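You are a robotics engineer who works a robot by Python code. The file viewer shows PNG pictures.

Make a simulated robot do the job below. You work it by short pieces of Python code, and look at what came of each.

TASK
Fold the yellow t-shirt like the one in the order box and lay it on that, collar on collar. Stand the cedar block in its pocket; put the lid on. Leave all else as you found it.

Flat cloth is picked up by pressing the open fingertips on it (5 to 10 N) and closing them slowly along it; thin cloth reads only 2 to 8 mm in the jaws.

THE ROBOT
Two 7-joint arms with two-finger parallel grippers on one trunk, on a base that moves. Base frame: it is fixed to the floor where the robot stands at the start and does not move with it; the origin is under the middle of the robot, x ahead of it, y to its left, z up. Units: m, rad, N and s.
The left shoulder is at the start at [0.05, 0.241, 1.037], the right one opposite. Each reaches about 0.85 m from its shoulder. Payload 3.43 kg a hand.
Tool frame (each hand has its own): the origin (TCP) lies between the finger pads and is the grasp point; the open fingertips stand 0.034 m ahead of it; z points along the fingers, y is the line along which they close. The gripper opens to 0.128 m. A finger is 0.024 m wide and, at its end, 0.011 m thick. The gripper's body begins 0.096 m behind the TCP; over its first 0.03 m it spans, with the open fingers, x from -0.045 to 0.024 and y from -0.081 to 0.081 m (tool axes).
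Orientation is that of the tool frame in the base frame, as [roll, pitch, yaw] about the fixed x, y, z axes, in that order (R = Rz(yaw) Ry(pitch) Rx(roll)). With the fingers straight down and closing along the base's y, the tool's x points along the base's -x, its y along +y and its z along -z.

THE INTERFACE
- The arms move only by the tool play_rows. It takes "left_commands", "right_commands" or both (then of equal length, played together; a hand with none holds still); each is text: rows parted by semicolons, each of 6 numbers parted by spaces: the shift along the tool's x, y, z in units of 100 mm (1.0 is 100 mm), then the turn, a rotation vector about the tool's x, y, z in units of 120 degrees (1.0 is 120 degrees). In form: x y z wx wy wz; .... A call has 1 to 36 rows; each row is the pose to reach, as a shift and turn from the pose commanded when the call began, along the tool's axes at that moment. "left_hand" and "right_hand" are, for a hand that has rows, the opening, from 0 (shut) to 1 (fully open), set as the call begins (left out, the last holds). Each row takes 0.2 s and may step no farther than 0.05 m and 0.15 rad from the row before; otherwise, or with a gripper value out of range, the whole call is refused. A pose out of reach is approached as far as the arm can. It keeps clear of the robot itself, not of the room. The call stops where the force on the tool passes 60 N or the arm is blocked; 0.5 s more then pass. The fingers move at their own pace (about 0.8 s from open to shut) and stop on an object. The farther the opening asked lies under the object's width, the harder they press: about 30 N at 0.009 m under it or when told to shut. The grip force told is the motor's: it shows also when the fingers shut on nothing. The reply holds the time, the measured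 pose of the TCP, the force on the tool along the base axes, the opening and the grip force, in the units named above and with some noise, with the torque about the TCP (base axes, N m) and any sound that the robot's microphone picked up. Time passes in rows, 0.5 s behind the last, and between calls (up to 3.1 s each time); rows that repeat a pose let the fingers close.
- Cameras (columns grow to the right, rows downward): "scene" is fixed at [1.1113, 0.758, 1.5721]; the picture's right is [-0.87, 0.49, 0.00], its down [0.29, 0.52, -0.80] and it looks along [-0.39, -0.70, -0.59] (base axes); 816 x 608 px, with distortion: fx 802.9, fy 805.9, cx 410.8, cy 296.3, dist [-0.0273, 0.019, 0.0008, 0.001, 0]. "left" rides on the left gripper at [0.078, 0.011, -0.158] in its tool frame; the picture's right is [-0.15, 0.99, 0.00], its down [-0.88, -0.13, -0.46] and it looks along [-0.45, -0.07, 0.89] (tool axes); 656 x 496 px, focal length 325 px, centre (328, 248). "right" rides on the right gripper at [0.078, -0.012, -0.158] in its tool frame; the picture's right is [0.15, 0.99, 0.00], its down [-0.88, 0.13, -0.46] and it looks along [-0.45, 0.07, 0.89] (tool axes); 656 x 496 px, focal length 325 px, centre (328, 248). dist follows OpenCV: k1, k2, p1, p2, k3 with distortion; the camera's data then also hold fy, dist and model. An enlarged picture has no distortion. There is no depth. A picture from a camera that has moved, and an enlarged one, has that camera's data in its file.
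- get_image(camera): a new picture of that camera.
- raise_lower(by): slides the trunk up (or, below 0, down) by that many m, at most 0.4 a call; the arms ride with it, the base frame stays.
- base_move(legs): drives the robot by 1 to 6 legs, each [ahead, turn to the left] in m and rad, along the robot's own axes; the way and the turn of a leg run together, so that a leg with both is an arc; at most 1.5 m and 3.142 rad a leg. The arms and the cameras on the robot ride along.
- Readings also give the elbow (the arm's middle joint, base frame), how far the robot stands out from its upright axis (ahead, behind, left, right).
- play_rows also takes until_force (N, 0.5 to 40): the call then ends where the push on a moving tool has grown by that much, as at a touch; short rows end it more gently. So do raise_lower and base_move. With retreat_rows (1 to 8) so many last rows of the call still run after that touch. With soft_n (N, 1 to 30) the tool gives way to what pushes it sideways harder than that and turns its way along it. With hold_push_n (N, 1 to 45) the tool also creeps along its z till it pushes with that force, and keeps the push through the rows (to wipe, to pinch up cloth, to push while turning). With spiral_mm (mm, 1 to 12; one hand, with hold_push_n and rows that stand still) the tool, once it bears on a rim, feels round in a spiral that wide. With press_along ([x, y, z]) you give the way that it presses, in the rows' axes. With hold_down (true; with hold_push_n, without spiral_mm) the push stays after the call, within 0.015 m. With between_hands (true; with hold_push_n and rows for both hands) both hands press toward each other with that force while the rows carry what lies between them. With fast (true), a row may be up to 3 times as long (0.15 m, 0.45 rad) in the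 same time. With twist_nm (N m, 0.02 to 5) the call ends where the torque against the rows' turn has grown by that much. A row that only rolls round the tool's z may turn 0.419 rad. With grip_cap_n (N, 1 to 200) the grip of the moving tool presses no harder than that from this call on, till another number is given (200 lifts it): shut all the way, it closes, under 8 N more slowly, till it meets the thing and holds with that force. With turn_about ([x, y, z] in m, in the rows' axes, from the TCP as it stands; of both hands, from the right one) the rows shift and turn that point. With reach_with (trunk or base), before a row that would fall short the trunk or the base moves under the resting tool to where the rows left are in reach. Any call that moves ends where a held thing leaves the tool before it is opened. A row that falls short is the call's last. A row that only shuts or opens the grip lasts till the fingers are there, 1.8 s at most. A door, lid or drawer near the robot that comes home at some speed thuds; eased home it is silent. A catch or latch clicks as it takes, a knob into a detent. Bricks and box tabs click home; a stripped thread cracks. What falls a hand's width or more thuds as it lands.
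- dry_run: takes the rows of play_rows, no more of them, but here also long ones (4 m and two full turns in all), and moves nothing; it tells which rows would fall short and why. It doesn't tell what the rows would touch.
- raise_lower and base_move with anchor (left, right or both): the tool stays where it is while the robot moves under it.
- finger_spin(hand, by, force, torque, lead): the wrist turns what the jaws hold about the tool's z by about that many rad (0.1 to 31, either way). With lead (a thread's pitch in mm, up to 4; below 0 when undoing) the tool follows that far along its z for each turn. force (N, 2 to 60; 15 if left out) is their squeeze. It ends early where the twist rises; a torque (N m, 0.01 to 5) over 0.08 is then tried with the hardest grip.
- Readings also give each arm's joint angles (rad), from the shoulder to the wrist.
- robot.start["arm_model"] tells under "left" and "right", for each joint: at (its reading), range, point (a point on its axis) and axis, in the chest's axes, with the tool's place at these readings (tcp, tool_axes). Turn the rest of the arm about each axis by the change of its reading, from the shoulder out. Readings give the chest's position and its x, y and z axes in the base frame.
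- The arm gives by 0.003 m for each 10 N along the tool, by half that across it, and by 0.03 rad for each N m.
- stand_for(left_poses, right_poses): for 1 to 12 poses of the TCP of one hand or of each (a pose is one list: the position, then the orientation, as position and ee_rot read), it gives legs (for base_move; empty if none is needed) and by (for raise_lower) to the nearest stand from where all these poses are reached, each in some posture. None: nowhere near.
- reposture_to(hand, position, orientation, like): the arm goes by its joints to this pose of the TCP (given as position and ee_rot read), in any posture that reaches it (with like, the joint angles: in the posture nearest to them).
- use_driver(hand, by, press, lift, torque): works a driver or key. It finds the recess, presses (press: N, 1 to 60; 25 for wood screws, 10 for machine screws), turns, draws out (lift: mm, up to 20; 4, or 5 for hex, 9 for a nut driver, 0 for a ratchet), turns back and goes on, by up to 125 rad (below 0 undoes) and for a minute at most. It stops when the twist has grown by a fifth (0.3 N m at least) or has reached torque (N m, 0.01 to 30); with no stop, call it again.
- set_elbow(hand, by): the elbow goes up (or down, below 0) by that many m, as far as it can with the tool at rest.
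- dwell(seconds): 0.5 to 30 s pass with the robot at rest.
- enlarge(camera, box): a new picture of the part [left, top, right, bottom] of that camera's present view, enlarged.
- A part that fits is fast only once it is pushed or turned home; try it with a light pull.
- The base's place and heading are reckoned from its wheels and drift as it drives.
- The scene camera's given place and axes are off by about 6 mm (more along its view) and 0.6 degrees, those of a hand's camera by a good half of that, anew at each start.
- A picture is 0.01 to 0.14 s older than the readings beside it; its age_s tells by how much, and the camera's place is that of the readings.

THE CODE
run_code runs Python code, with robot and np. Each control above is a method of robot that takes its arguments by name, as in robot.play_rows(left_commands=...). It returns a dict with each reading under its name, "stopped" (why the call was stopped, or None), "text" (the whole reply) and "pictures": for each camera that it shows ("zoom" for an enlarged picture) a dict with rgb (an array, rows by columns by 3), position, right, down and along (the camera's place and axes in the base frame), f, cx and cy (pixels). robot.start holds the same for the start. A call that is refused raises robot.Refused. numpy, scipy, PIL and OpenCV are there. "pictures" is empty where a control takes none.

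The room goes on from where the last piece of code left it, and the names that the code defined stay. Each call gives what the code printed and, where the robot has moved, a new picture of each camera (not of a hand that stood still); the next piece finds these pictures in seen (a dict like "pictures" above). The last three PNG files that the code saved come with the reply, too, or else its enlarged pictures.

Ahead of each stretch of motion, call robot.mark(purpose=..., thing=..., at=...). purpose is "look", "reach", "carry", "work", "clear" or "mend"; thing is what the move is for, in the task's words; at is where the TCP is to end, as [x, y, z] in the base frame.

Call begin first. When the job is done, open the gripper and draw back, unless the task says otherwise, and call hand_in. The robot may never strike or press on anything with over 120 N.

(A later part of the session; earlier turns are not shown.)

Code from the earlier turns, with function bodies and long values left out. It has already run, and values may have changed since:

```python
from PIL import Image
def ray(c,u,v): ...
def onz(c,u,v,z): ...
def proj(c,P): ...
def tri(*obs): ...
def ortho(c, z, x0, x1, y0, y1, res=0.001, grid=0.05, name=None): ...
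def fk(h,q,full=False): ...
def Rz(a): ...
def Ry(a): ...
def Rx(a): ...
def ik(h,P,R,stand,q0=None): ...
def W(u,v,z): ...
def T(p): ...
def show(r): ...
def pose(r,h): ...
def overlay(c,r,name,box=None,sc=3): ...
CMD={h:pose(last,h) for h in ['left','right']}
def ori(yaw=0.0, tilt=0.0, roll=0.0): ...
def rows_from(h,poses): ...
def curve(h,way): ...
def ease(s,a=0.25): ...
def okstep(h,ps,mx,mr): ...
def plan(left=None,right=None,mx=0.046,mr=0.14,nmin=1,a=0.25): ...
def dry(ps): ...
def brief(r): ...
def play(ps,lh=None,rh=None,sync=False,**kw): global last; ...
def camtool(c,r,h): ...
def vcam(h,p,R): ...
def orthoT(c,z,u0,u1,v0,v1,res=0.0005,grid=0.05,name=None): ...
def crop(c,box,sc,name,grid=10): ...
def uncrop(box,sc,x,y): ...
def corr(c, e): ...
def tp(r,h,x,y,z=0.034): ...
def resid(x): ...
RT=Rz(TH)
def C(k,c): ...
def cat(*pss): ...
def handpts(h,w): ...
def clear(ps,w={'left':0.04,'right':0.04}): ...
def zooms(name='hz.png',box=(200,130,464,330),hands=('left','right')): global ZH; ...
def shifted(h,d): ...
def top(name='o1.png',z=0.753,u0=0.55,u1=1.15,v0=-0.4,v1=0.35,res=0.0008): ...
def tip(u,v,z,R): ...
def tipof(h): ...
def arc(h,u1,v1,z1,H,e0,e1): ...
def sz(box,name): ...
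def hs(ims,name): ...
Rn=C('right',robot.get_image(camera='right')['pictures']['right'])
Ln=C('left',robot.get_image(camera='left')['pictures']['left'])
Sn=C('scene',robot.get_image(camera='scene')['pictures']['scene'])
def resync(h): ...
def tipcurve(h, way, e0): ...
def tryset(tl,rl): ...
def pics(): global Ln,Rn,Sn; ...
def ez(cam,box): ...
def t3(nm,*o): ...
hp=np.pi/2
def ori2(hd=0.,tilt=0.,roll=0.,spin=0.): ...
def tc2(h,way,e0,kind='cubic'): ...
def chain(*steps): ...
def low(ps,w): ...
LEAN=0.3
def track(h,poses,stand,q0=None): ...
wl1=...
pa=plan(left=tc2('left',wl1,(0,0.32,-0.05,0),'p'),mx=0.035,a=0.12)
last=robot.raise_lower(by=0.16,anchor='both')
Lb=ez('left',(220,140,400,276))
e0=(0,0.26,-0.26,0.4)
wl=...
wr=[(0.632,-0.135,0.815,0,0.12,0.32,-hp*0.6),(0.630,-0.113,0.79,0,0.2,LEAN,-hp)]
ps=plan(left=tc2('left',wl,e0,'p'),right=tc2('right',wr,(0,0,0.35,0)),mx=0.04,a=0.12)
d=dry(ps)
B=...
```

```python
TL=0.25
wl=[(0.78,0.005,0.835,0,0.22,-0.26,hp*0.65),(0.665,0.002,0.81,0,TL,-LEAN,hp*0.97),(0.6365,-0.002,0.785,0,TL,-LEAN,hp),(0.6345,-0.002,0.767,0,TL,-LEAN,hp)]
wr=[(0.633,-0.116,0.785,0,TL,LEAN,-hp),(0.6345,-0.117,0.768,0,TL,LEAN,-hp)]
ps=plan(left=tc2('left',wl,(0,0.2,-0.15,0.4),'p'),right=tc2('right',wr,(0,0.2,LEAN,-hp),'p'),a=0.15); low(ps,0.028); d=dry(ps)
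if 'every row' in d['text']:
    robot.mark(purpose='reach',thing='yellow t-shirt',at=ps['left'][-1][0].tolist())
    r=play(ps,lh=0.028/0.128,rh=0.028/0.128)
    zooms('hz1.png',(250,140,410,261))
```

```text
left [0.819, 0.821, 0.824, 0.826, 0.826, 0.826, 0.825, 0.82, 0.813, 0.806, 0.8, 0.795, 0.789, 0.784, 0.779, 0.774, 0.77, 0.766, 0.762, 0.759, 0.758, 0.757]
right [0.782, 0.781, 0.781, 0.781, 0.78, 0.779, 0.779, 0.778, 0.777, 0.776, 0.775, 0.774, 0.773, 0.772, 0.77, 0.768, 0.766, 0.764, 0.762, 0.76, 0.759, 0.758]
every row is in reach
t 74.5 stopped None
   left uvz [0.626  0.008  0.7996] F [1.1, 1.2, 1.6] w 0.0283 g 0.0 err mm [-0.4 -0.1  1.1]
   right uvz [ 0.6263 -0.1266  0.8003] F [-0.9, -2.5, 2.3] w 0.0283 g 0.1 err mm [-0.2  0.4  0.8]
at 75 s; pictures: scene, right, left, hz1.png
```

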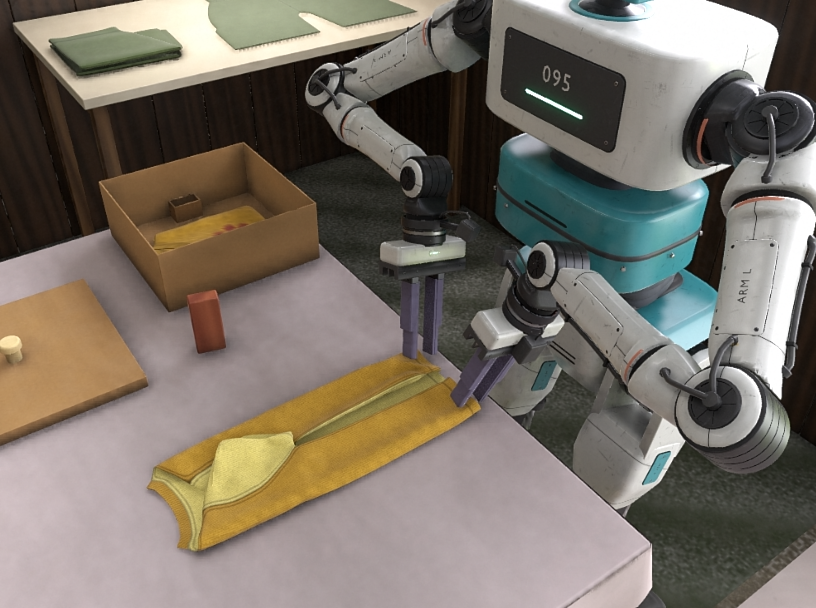

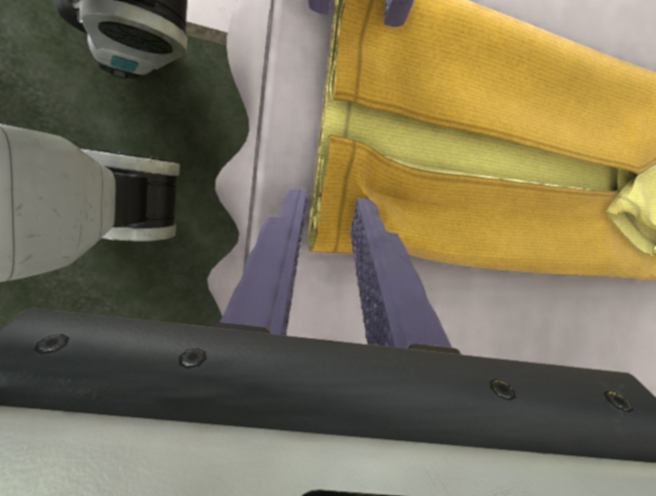

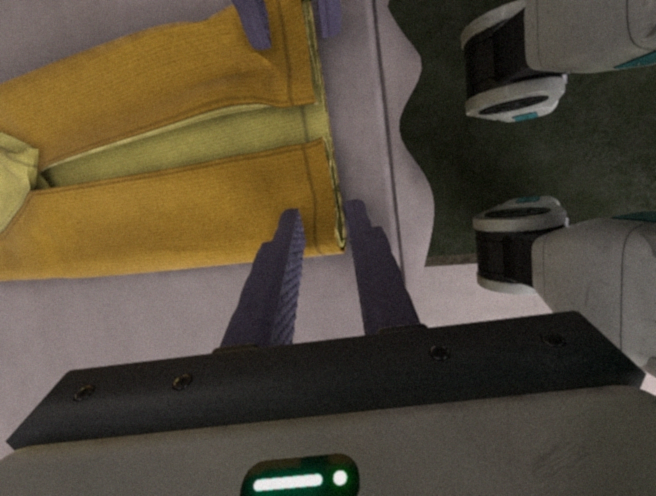

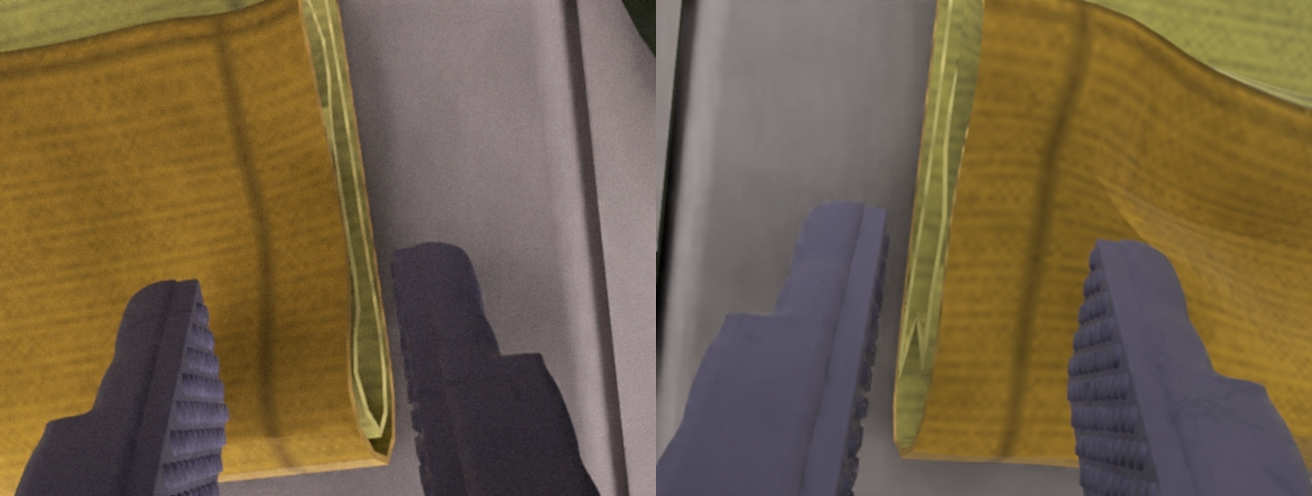

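```python
ps={h:[shifted(h,(0,0,-0.007*f)) for f in (0.6,1,1,1,1)] for h in ('left','right')}
r=play(ps,hold_push_n=7)
zooms('hz1.png',(265,160,395,258))
for h in CMD: p,R=pose(r,h); print(h,T(p+0.034*R[:,2]))
robot.mark(purpose='work',thing='yellow t-shirt',at=(CMD['left'][0]+RT@[0.012,0,0]).tolist())
fr=[0.12,0.35,0.6,0.8,1,1,1,1]
ps={h:[shifted(h,(0.011*f,0,0.0005*f)) for f in fr] for h in ('left','right')}
r=play(ps,lh=0,rh=0,hold_push_n=8,grip_cap_n=7.5)
zooms('hz2.png',(265,160,395,258))
for h in CMD: p,R=pose(r,h); print(h,T(p+0.034*R[:,2]))
sz((385,335,505,425),'a.png');
```

```text
t 75.8 stopped None
   left uvz [0.6262 0.0083 0.7927] F [-0.3, 4.2, 6.9] w 0.0281 g 0.0 err mm [-0.3  0.2  1.2]
   right uvz [ 0.6265 -0.1269  0.7929] F [-0.6, -1.4, 5.3] w 0.0281 g 0.2 err mm [0.1 0.2 0.4]
left [ 0.6341 -0.0016  0.7611]
right [ 0.6344 -0.117   0.7613]
t 77.8 stopped None
   left uvz [0.6396 0.0065 0.7911] F [2.3, 3.3, 5.6] w 0.0032 g 15.8 err mm [ 2.1 -1.5 -0.9]
   right uvz [ 0.6389 -0.1261  0.7914] F [-1.5, -2.4, 6.5] w 0.004 g 15.1 err mm [ 1.4  1.  -1.6]
left [ 0.6476 -0.0035  0.7596]
right [ 0.6469 -0.1159  0.76  ]
at 78 s; pictures: scene, right, left, hz1.png, hz2.png, a.png
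```

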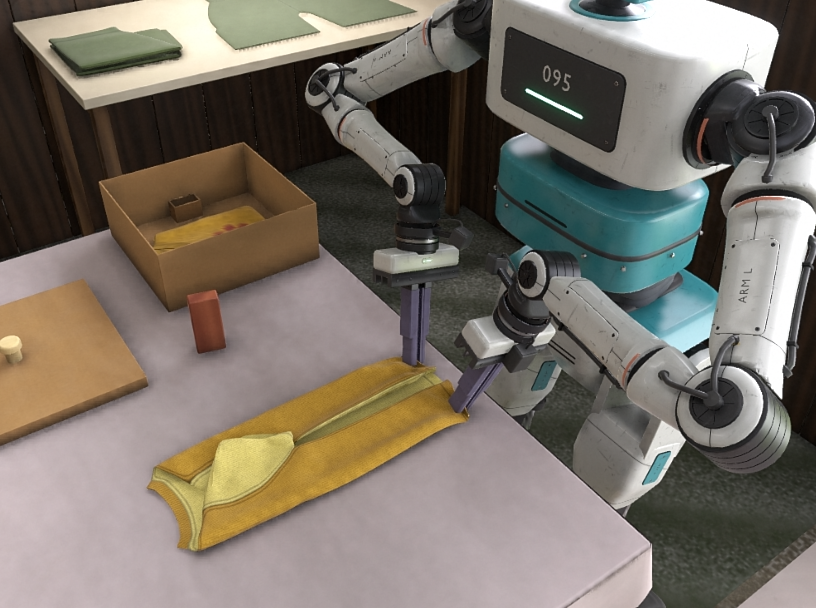

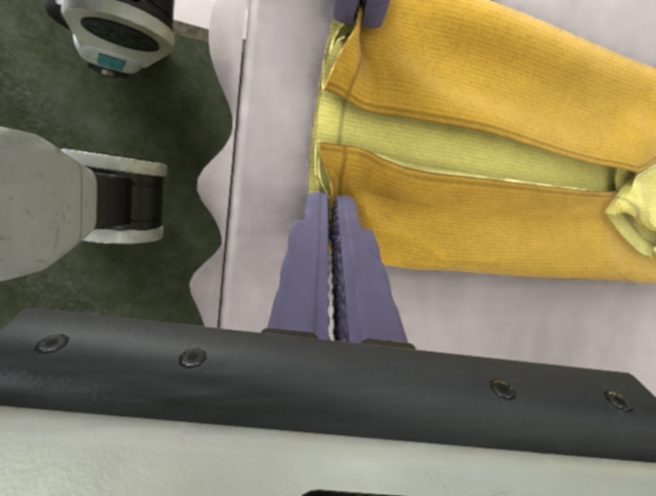

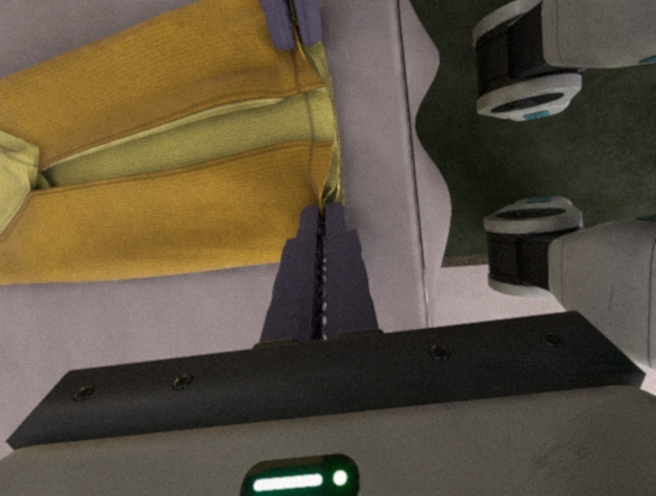

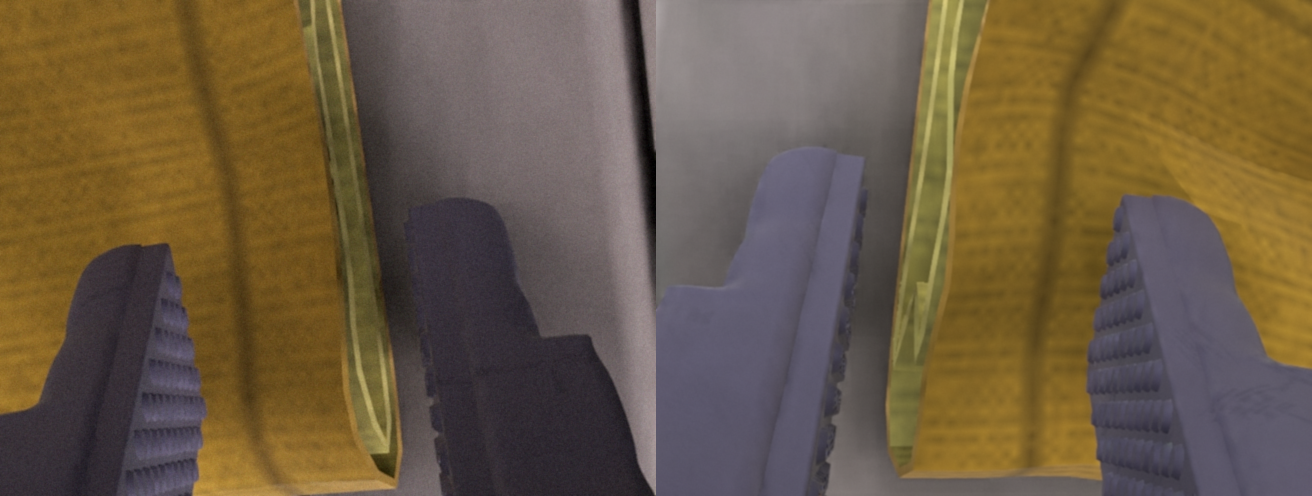

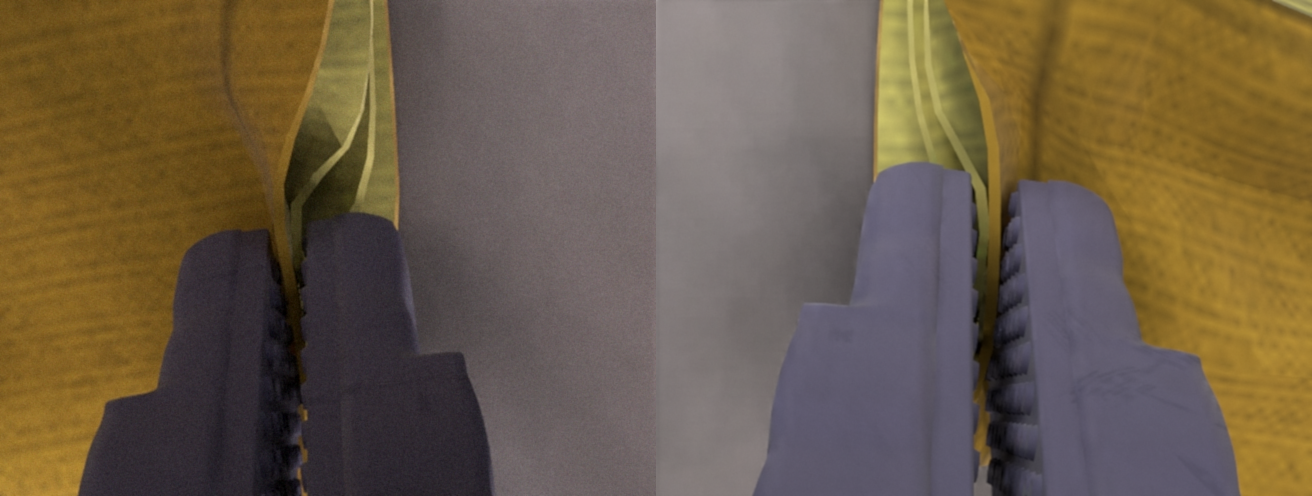

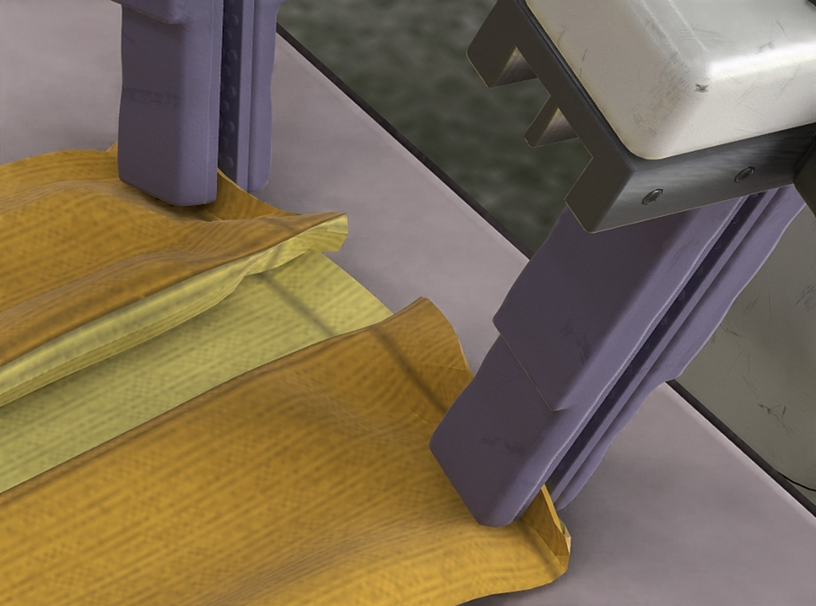

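```python
for h in CMD: CMD[h]=(pose(last,h)[0]+0.002*CMD[h][1][:,2],CMD[h][1])
def arc2(h,u1,v1,z1,H,e0,e1):
    a=tipof(h)
    def f(s):
        c=(1-np.cos(np.pi*s))/2
        e=np.array(e0)*(1-s)+np.array(e1)*s
        return tip(a[0]+(u1-a[0])*c,a[1]+(v1-a[1])*min(1,c*3),a[2]+(z1-a[2])*c+H*np.sin(np.pi*s),ori2(*e))
    return f
ps=plan(left=arc2('left',1.024,-0.003,0.790,0.15,(0,TL,-LEAN,hp),(0,TL,-LEAN,hp)),right=arc2('right',1.024,-0.121,0.790,0.15,(0,TL,LEAN,-hp),(0,TL,LEAN,-hp)),mx=0.035,a=0.2)
print(len(ps['left'])); d=dry(ps)
if 'every row' in d['text']:
    robot.mark(purpose='work',thing='yellow t-shirt',at=ps['left'][-1][0].tolist())
    r=play(ps,grip_cap_n=25)
    pics()
    hs([orthoT(c,0.768,0.75,1.15,-0.25,0.15,res=0.0008) for c in (Sn,Rn,Ln)],'c.png')
    B=C('scene',sz((130,390,370,570),'b.png'))
```

```text
22
every row is in reach
t 82.7 stopped None
   left uvz [1.0144 0.0075 0.8196] F [0.3, 2.3, 3.6] w 0.0029 g 30.4 err mm [-1.6  0.5 -1.9]
   right uvz [ 1.015  -0.1311  0.8203] F [-2.2, -2.0, 2.9] w 0.0034 g 30.7 err mm [-1.  -0.  -1.2]
at 83 s; pictures: scene, right, left, c.png, b.png
```

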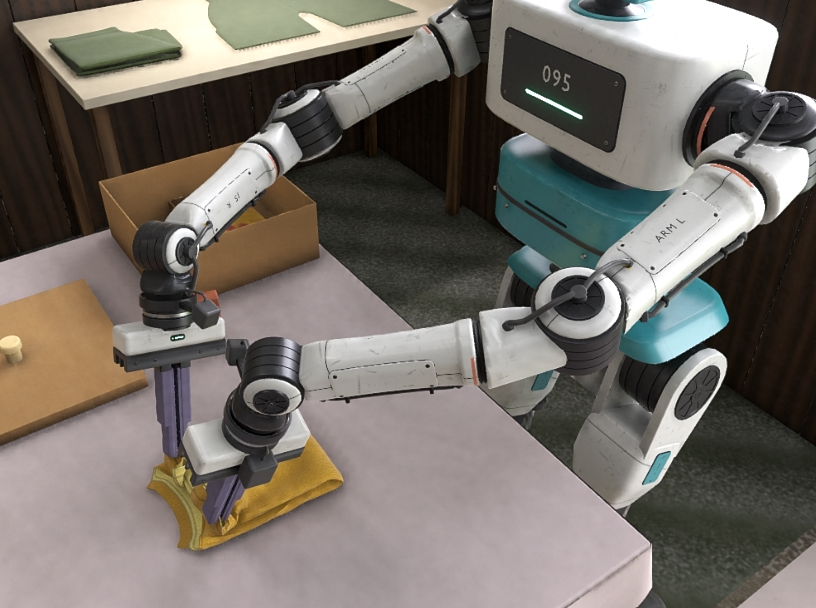

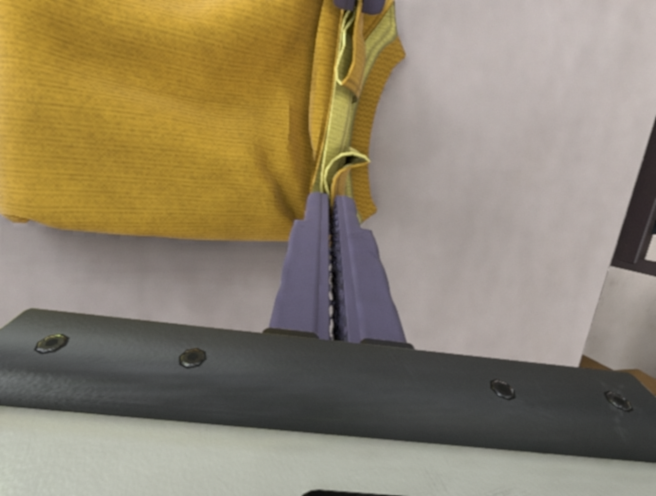

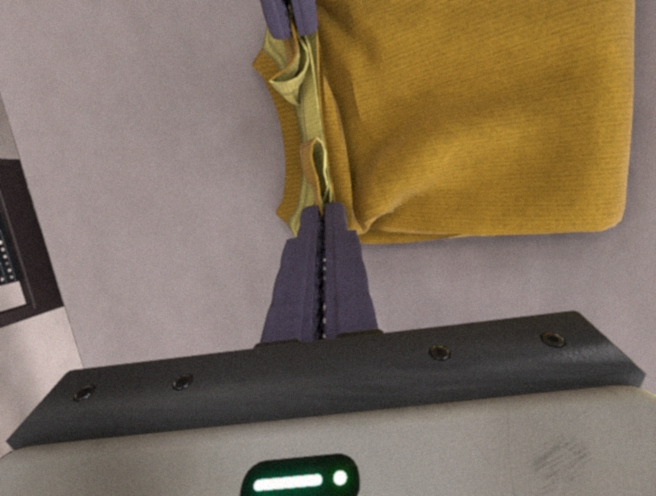

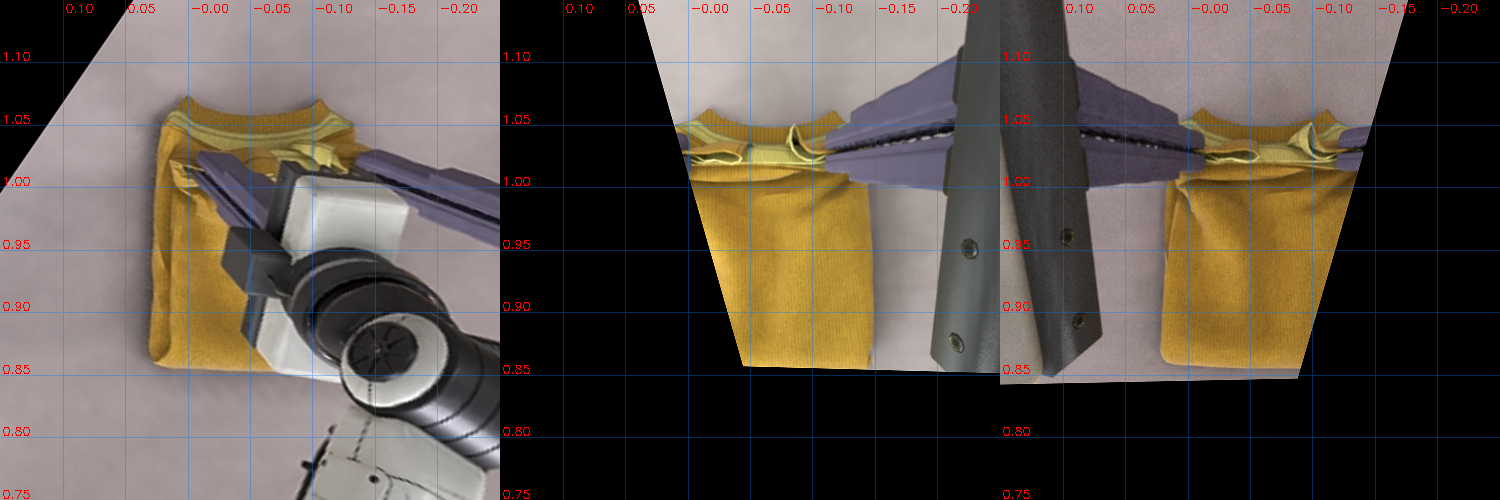

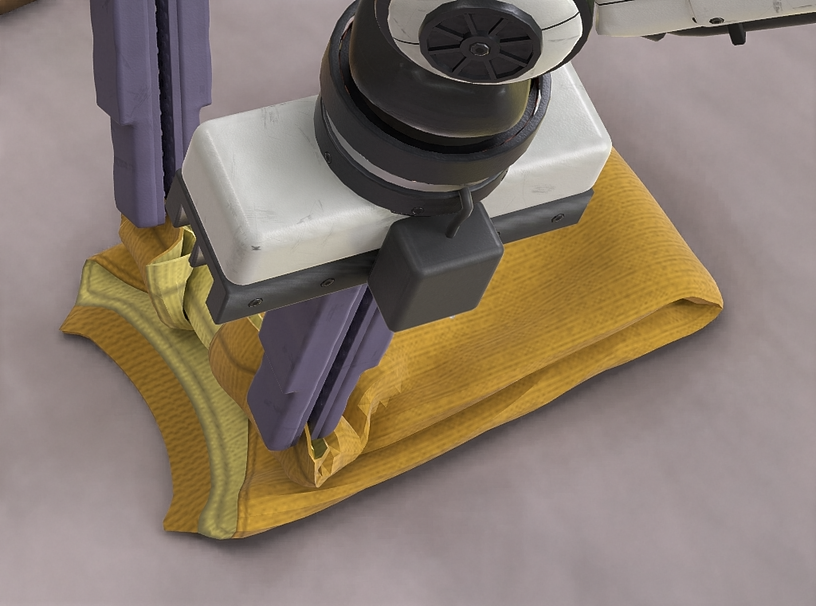

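```python
for h in CMD: CMD[h]=(np.array(last[h+'_position']),CMD[h][1])
def sym(uu,vc,half,z,tl,ln): return (uu,vc+half,z,0,tl,-ln,hp),(uu,vc-half,z,0,tl,ln,-hp)
for ln in (0.2,0.24,0.28):
    way=[sym(1.040,-0.062,0.059,0.790,0.29,LEAN),sym(1.056,-0.062,0.06,0.797,0.34,LEAN),sym(1.03,-0.062,0.063,0.835,0.34,0.28),sym(0.93,-0.062,0.065,0.845,0.35,ln),sym(0.862,-0.062,0.065,0.815,0.36,ln)]
    p2=plan(left=tc2('left',[w[0] for w in way],(0,TL,-LEAN,hp),'p'),right=tc2('right',[w[1] for w in way],(0,TL,LEAN,-hp),'p'),a=0.15,mx=0.04)
    ps=cat({h:[CMD[h]] for h in p2},p2); print(ln,len(ps['left'])); d=dry(ps)
    if 'every row' in d['text']: break
```

```text
0.2 19
every row is in reach
at 83 s; pictures: scene
```

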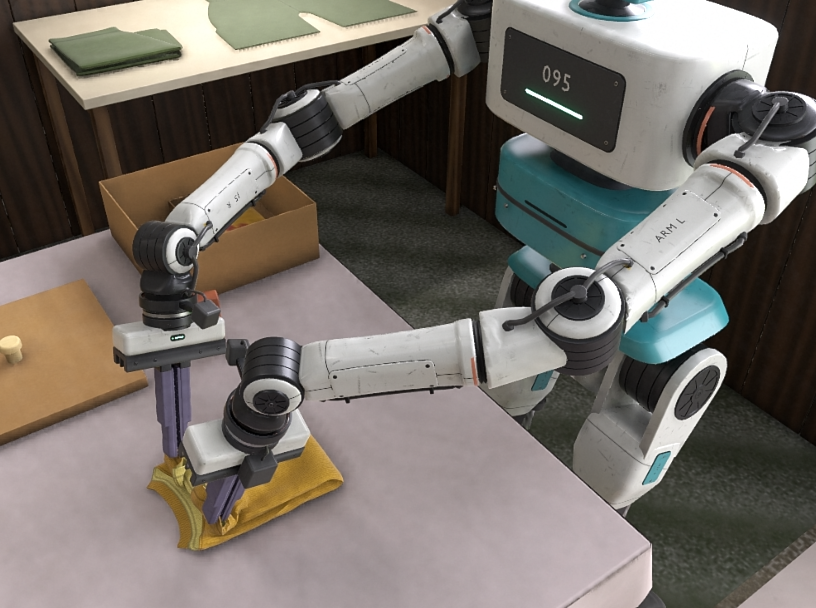

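```python
LN=0.25
way=[sym(1.040,-0.062,0.059,0.790,0.29,LEAN),sym(1.056,-0.062,0.06,0.797,0.34,LEAN),sym(1.03,-0.062,0.063,0.835,0.34,0.28),sym(0.93,-0.062,0.065,0.845,0.35,LN),sym(0.864,-0.062,0.065,0.815,0.36,LN)]
p2=plan(left=tc2('left',[w[0] for w in way],(0,TL,-LEAN,hp),'p'),right=tc2('right',[w[1] for w in way],(0,TL,LEAN,-hp),'p'),a=0.15,mx=0.04)
ps=cat({h:[CMD[h]] for h in p2},p2)
robot.mark(purpose='reach',thing='yellow t-shirt',at=ps['left'][-1][0].tolist())
r=play(ps,lh=0.022/0.128,rh=0.022/0.128)
pics()
hs([orthoT(c,0.768,0.75,1.15,-0.25,0.15,res=0.0008) for c in (Sn,Rn,Ln)],'c.png')
B=C('scene',sz((130,390,370,570),'b.png'))
```

```text
t 87.2 stopped None
   left uvz [0.8523 0.0113 0.8465] F [1.9, 3.1, 1.5] w 0.0219 g 0.0 err mm [-0.1 -0.1  0.7]
   right uvz [ 0.8526 -0.1361  0.846 ] F [-1.3, -0.9, 2.0] w 0.0224 g 0.0 err mm [ 0.2 -0.7  0.2]
at 87 s; pictures: scene, right, left, c.png, b.png
```

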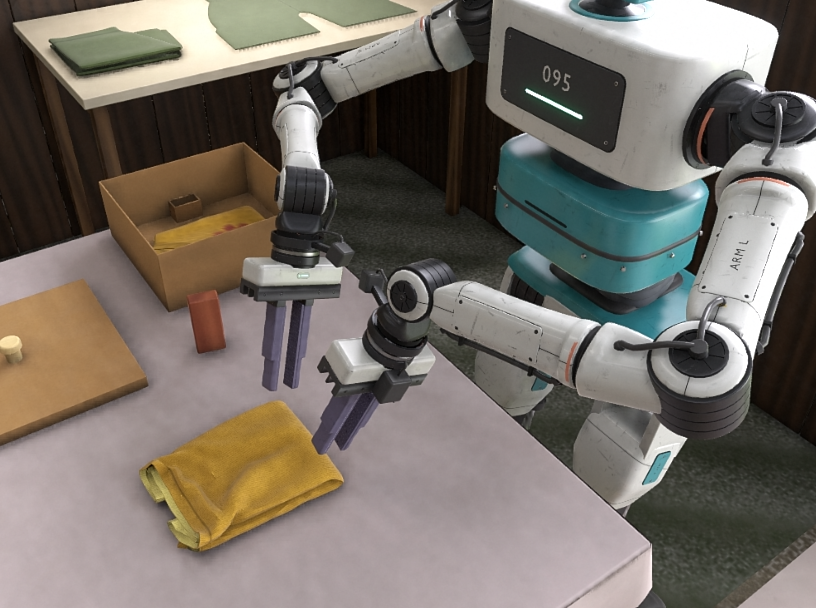

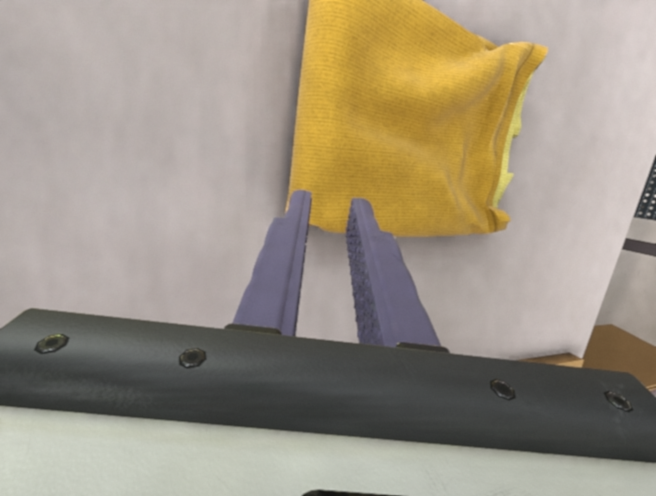

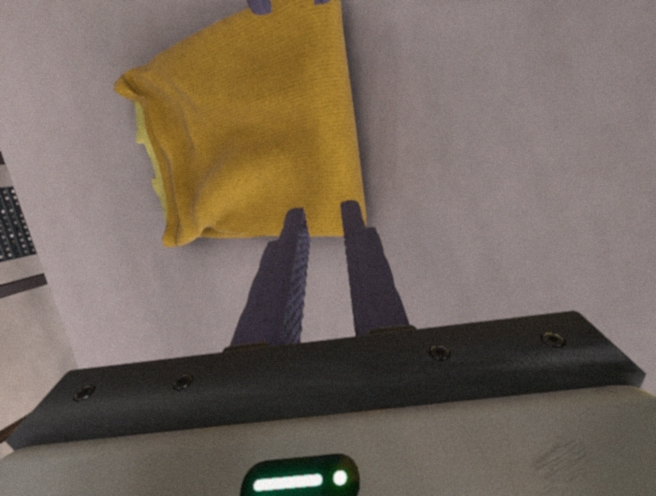

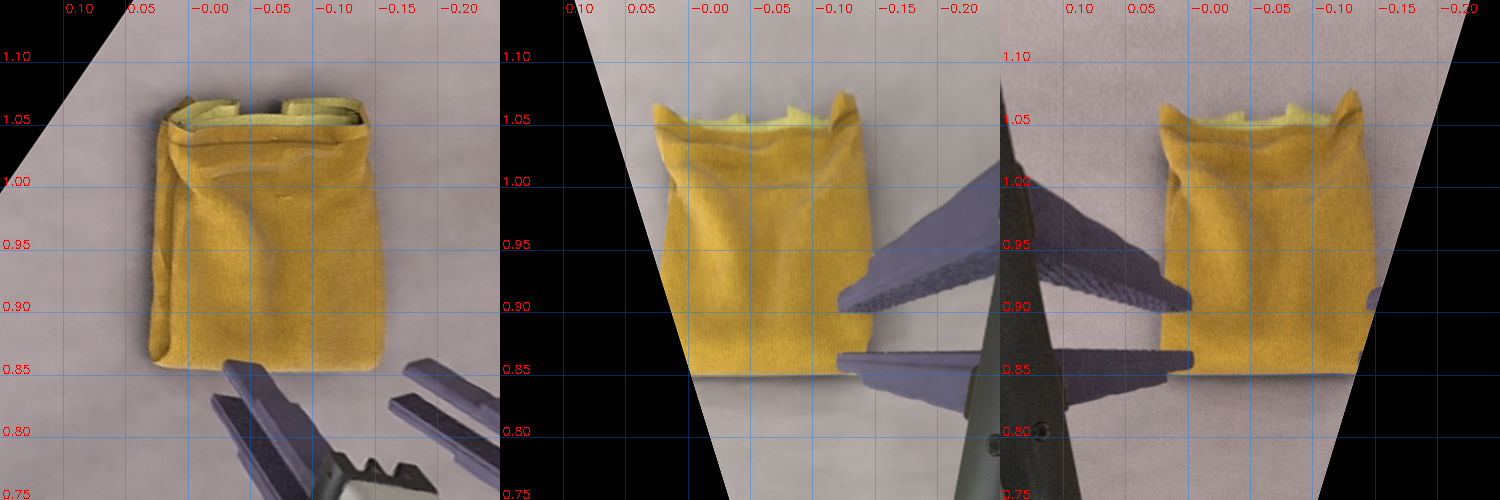

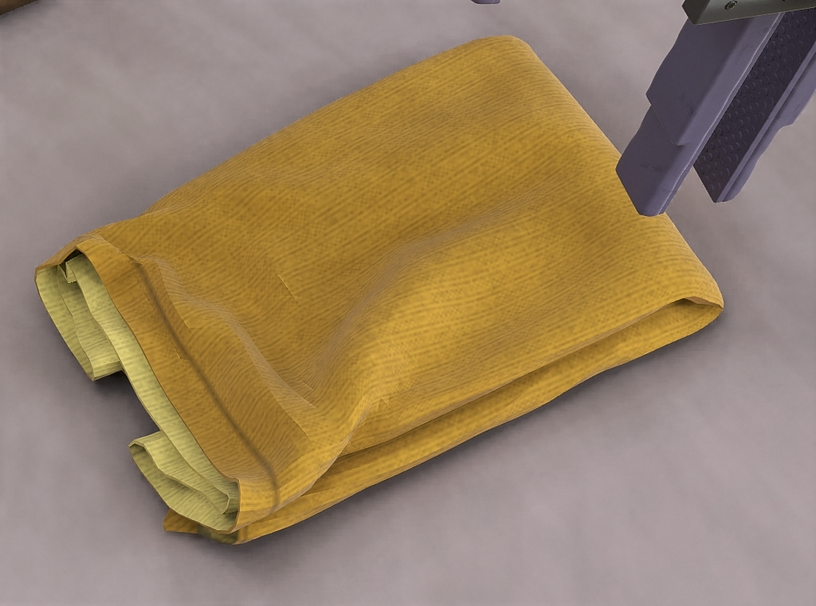

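```python
TF=0.26
way=[sym(0.866,-0.062,0.065,0.79,0.29,LN),sym(0.868,-0.062,0.065,0.769,TF,LN)]
ps=plan(left=tc2('left',[w[0] for w in way],(0,0.36,-LN,hp),'p'),right=tc2('right',[w[1] for w in way],(0,0.36,LN,-hp),'p'),nmin=6)
r=play(ps,lh=0.05/0.128,rh=0.05/0.128)
ps={h:[shifted(h,(0,0,-0.004*f)) for f in (0.6,1,1,1,1)] for h in ('left','right')}
r=play(ps,hold_push_n=7)
def tips(r):
    for h in CMD: p,R=pose(r,h); print(h,'tip',T(p+0.034*R[:,2]))
tips(r); zooms('hz1.png',(230,130,430,281))
B=C('scene',sz((240,390,380,495),'b.png'))
```

```text
t 88.8 stopped None
   left uvz [0.8598 0.0115 0.8015] F [0.9, 4.1, 3.2] w 0.0498 g 0.2 err mm [0.3 0.1 0.7]
   right uvz [ 0.8596 -0.1352  0.8011] F [-0.4, -2.1, 3.1] w 0.0503 g 0.0 err mm [0.1 0.2 0.3]
t 90.3 stopped None
   left uvz [0.86   0.0109 0.7957] F [0.2, 3.6, 3.2] w 0.0498 g 0.1 err mm [ 0.5 -0.5 -1.1]
   right uvz [ 0.86   -0.1351  0.7959] F [-1.2, -1.0, 4.3] w 0.0503 g 0.0 err mm [ 0.5  0.3 -0.9]
left tip [0.8684 0.0026 0.7638]
right tip [ 0.8684 -0.1267  0.7641]
at 90 s; pictures: scene, right, left, hz1.png, b.png
```

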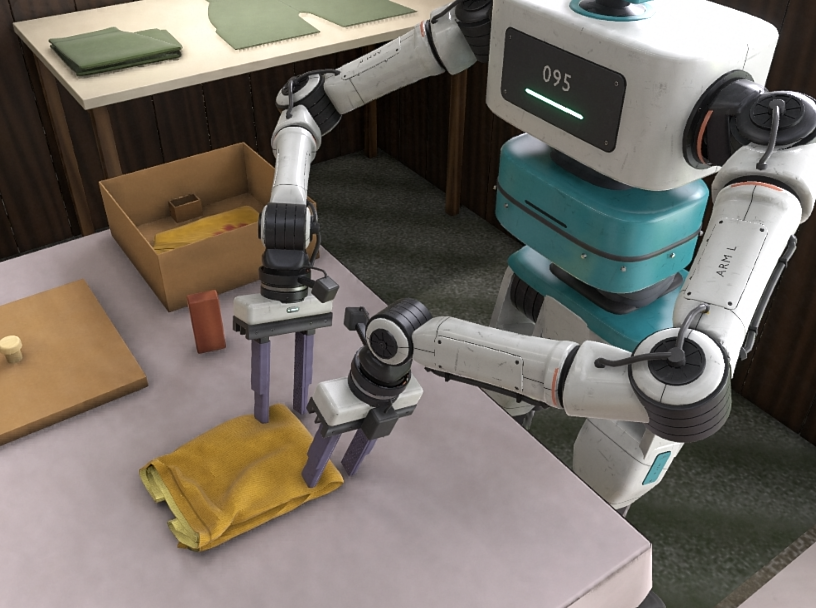

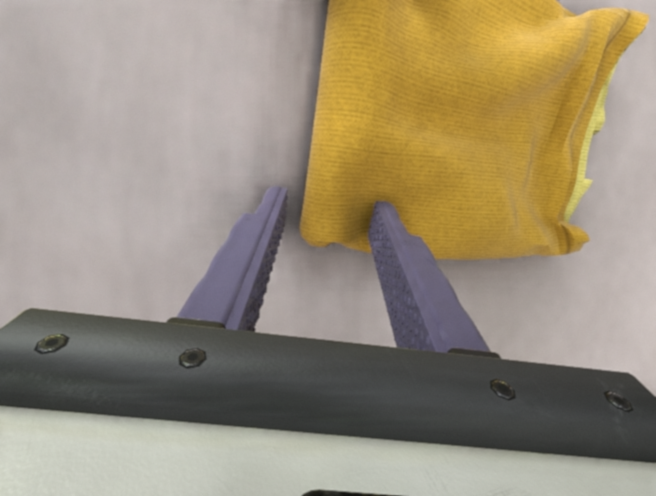

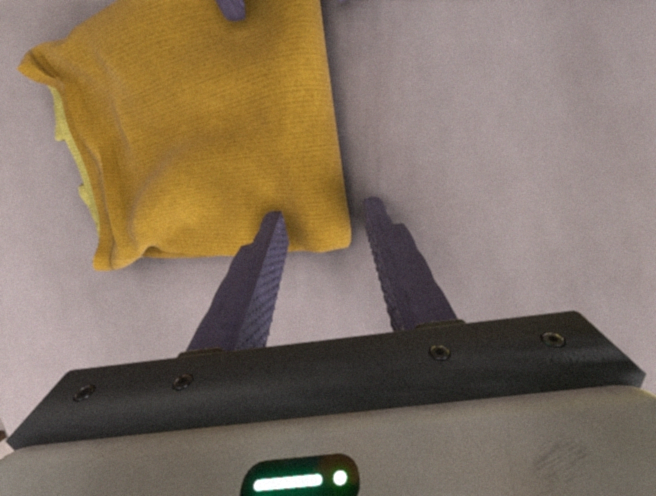

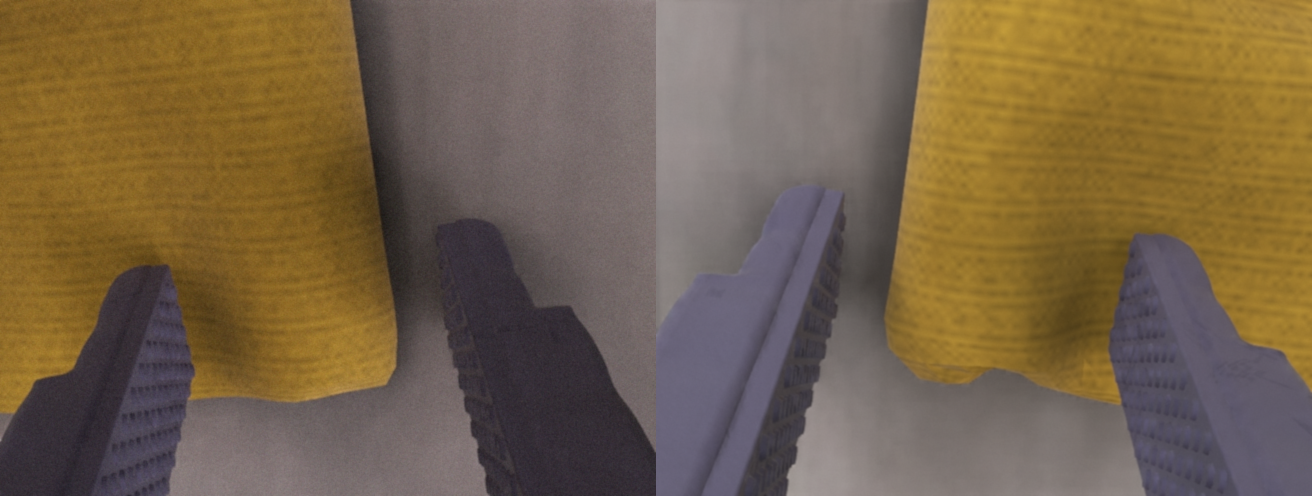

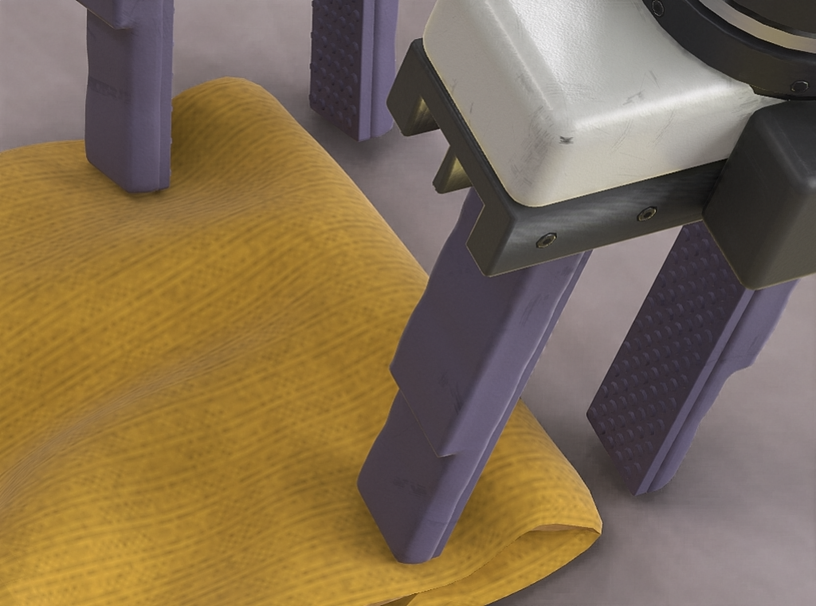

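```python
robot.mark(purpose='work',thing='yellow t-shirt',at=(CMD['left'][0]+RT@[0.016,0,0]).tolist())
for h in CMD: CMD[h]=(pose(last,h)[0],CMD[h][1])
fr=[0.05,0.2,0.4,0.6,0.8,1,1,1,1]
ps={h:[shifted(h,(0.015*f,0,-0.0015+0.001*f)) for f in fr] for h in ('left','right')}
r=play(ps,lh=0,rh=0,hold_push_n=8,grip_cap_n=7.5)
tips(r); zooms('hz1.png',(230,130,430,281))
B=C('scene',sz((240,390,380,495),'b.png'))
```

```text
t 92.6 stopped None
   left uvz [0.8761 0.0103 0.7927] F [0.2, 3.6, 4.1] w 0.0215 g 1.1 err mm [ 1.  -0.7 -2.5]
   right uvz [ 0.8756 -0.1344  0.7924] F [-1.4, -1.4, 3.2] w 0.0215 g 2.6 err mm [ 0.6  0.7 -3. ]
left tip [0.8844 0.0018 0.7608]
right tip [ 0.884  -0.1261  0.7605]
at 93 s; pictures: scene, right, left, hz1.png, b.png
```

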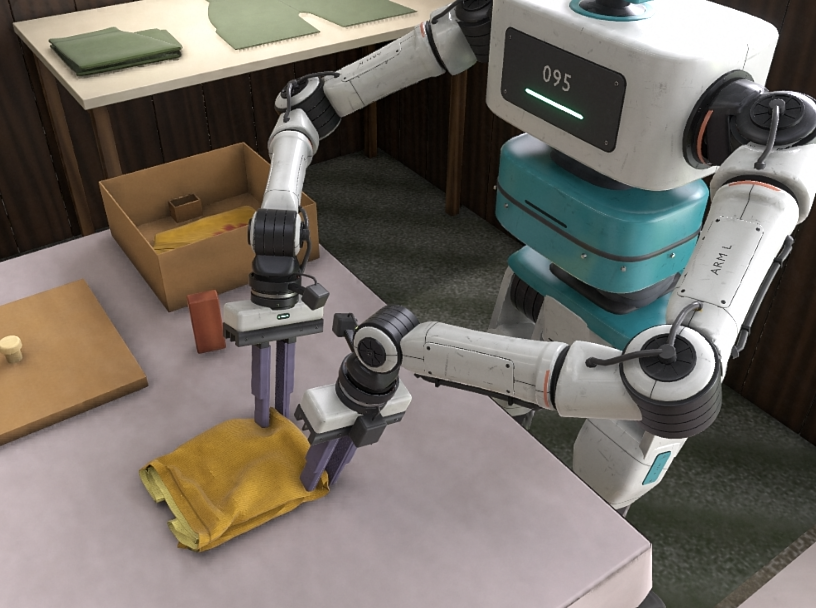

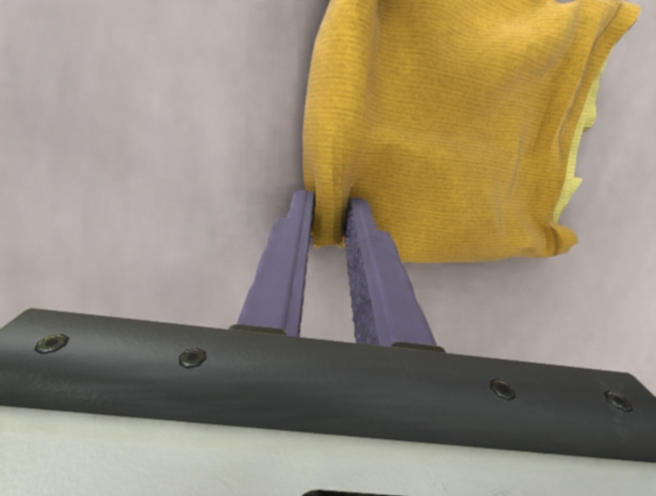

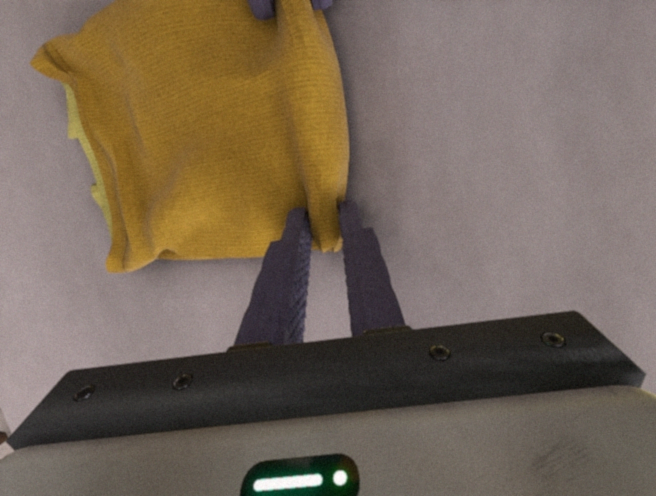

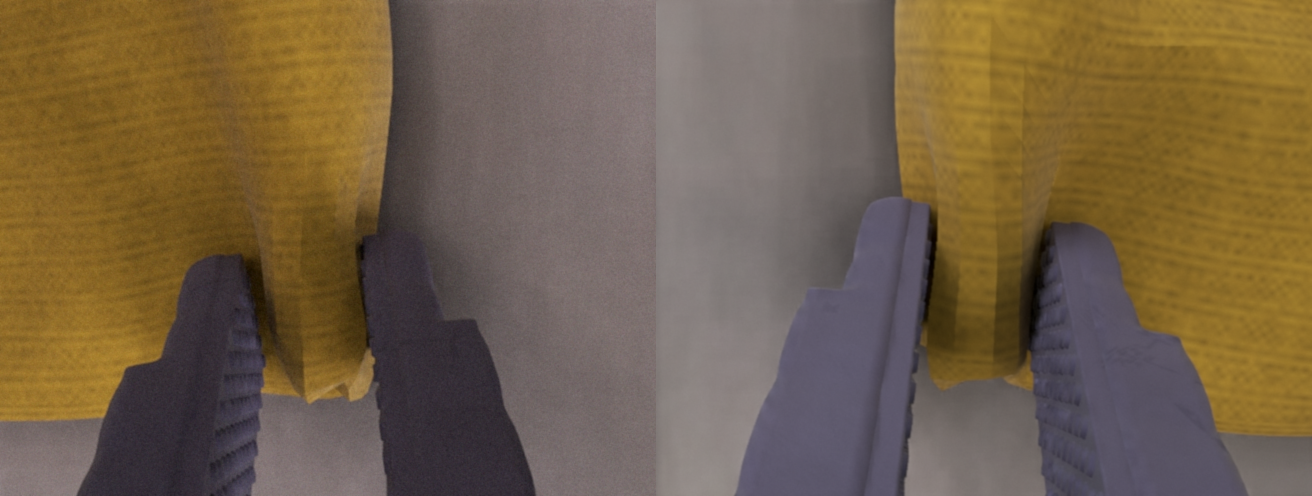

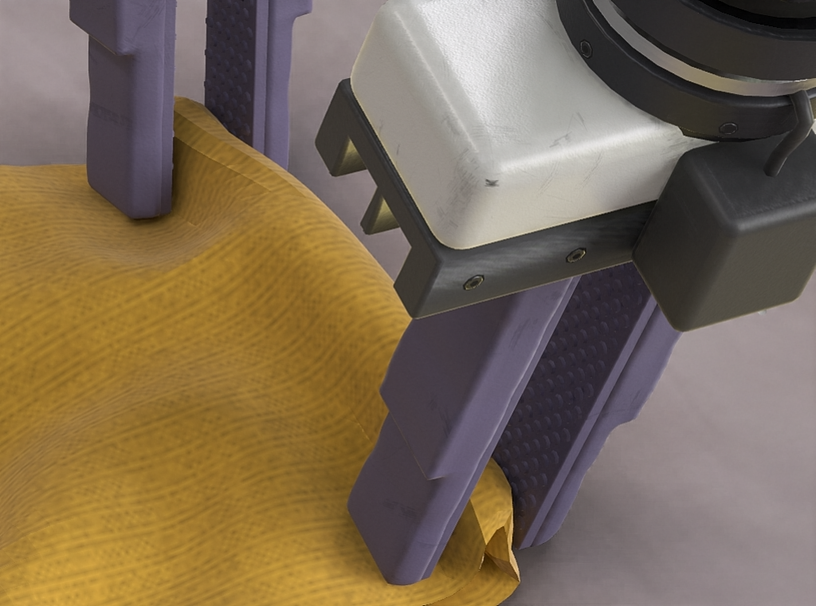

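```python
for h in CMD: CMD[h]=(pose(last,h)[0],CMD[h][1])
ps={h:[shifted(h,(0.003*f,0,0)) for f in (0.4,0.8,1,1,1)] for h in ('left','right')}
r=play(ps,lh=0,rh=0,hold_push_n=7,grip_cap_n=25)
tips(r); zooms('hz1.png',(265,160,395,258))
B=C('scene',sz((240,390,380,495),'b.png'))
```

```text
t 94.0 stopped None
   left uvz [0.8779 0.0087 0.7924] F [-0.6, 1.9, 7.0] w 0.0072 g 24.0 err mm [-1.2 -1.5 -0.3]
   right uvz [ 0.8783 -0.1343  0.7941] F [-4.3, -1.1, 5.5] w 0.0076 g 22.6 err mm [-0.4  0.2  1.7]
left tip [0.8864 0.0004 0.7605]
right tip [ 0.8868 -0.1256  0.7623]
at 94 s; pictures: scene, right, left, hz1.png, b.png
```

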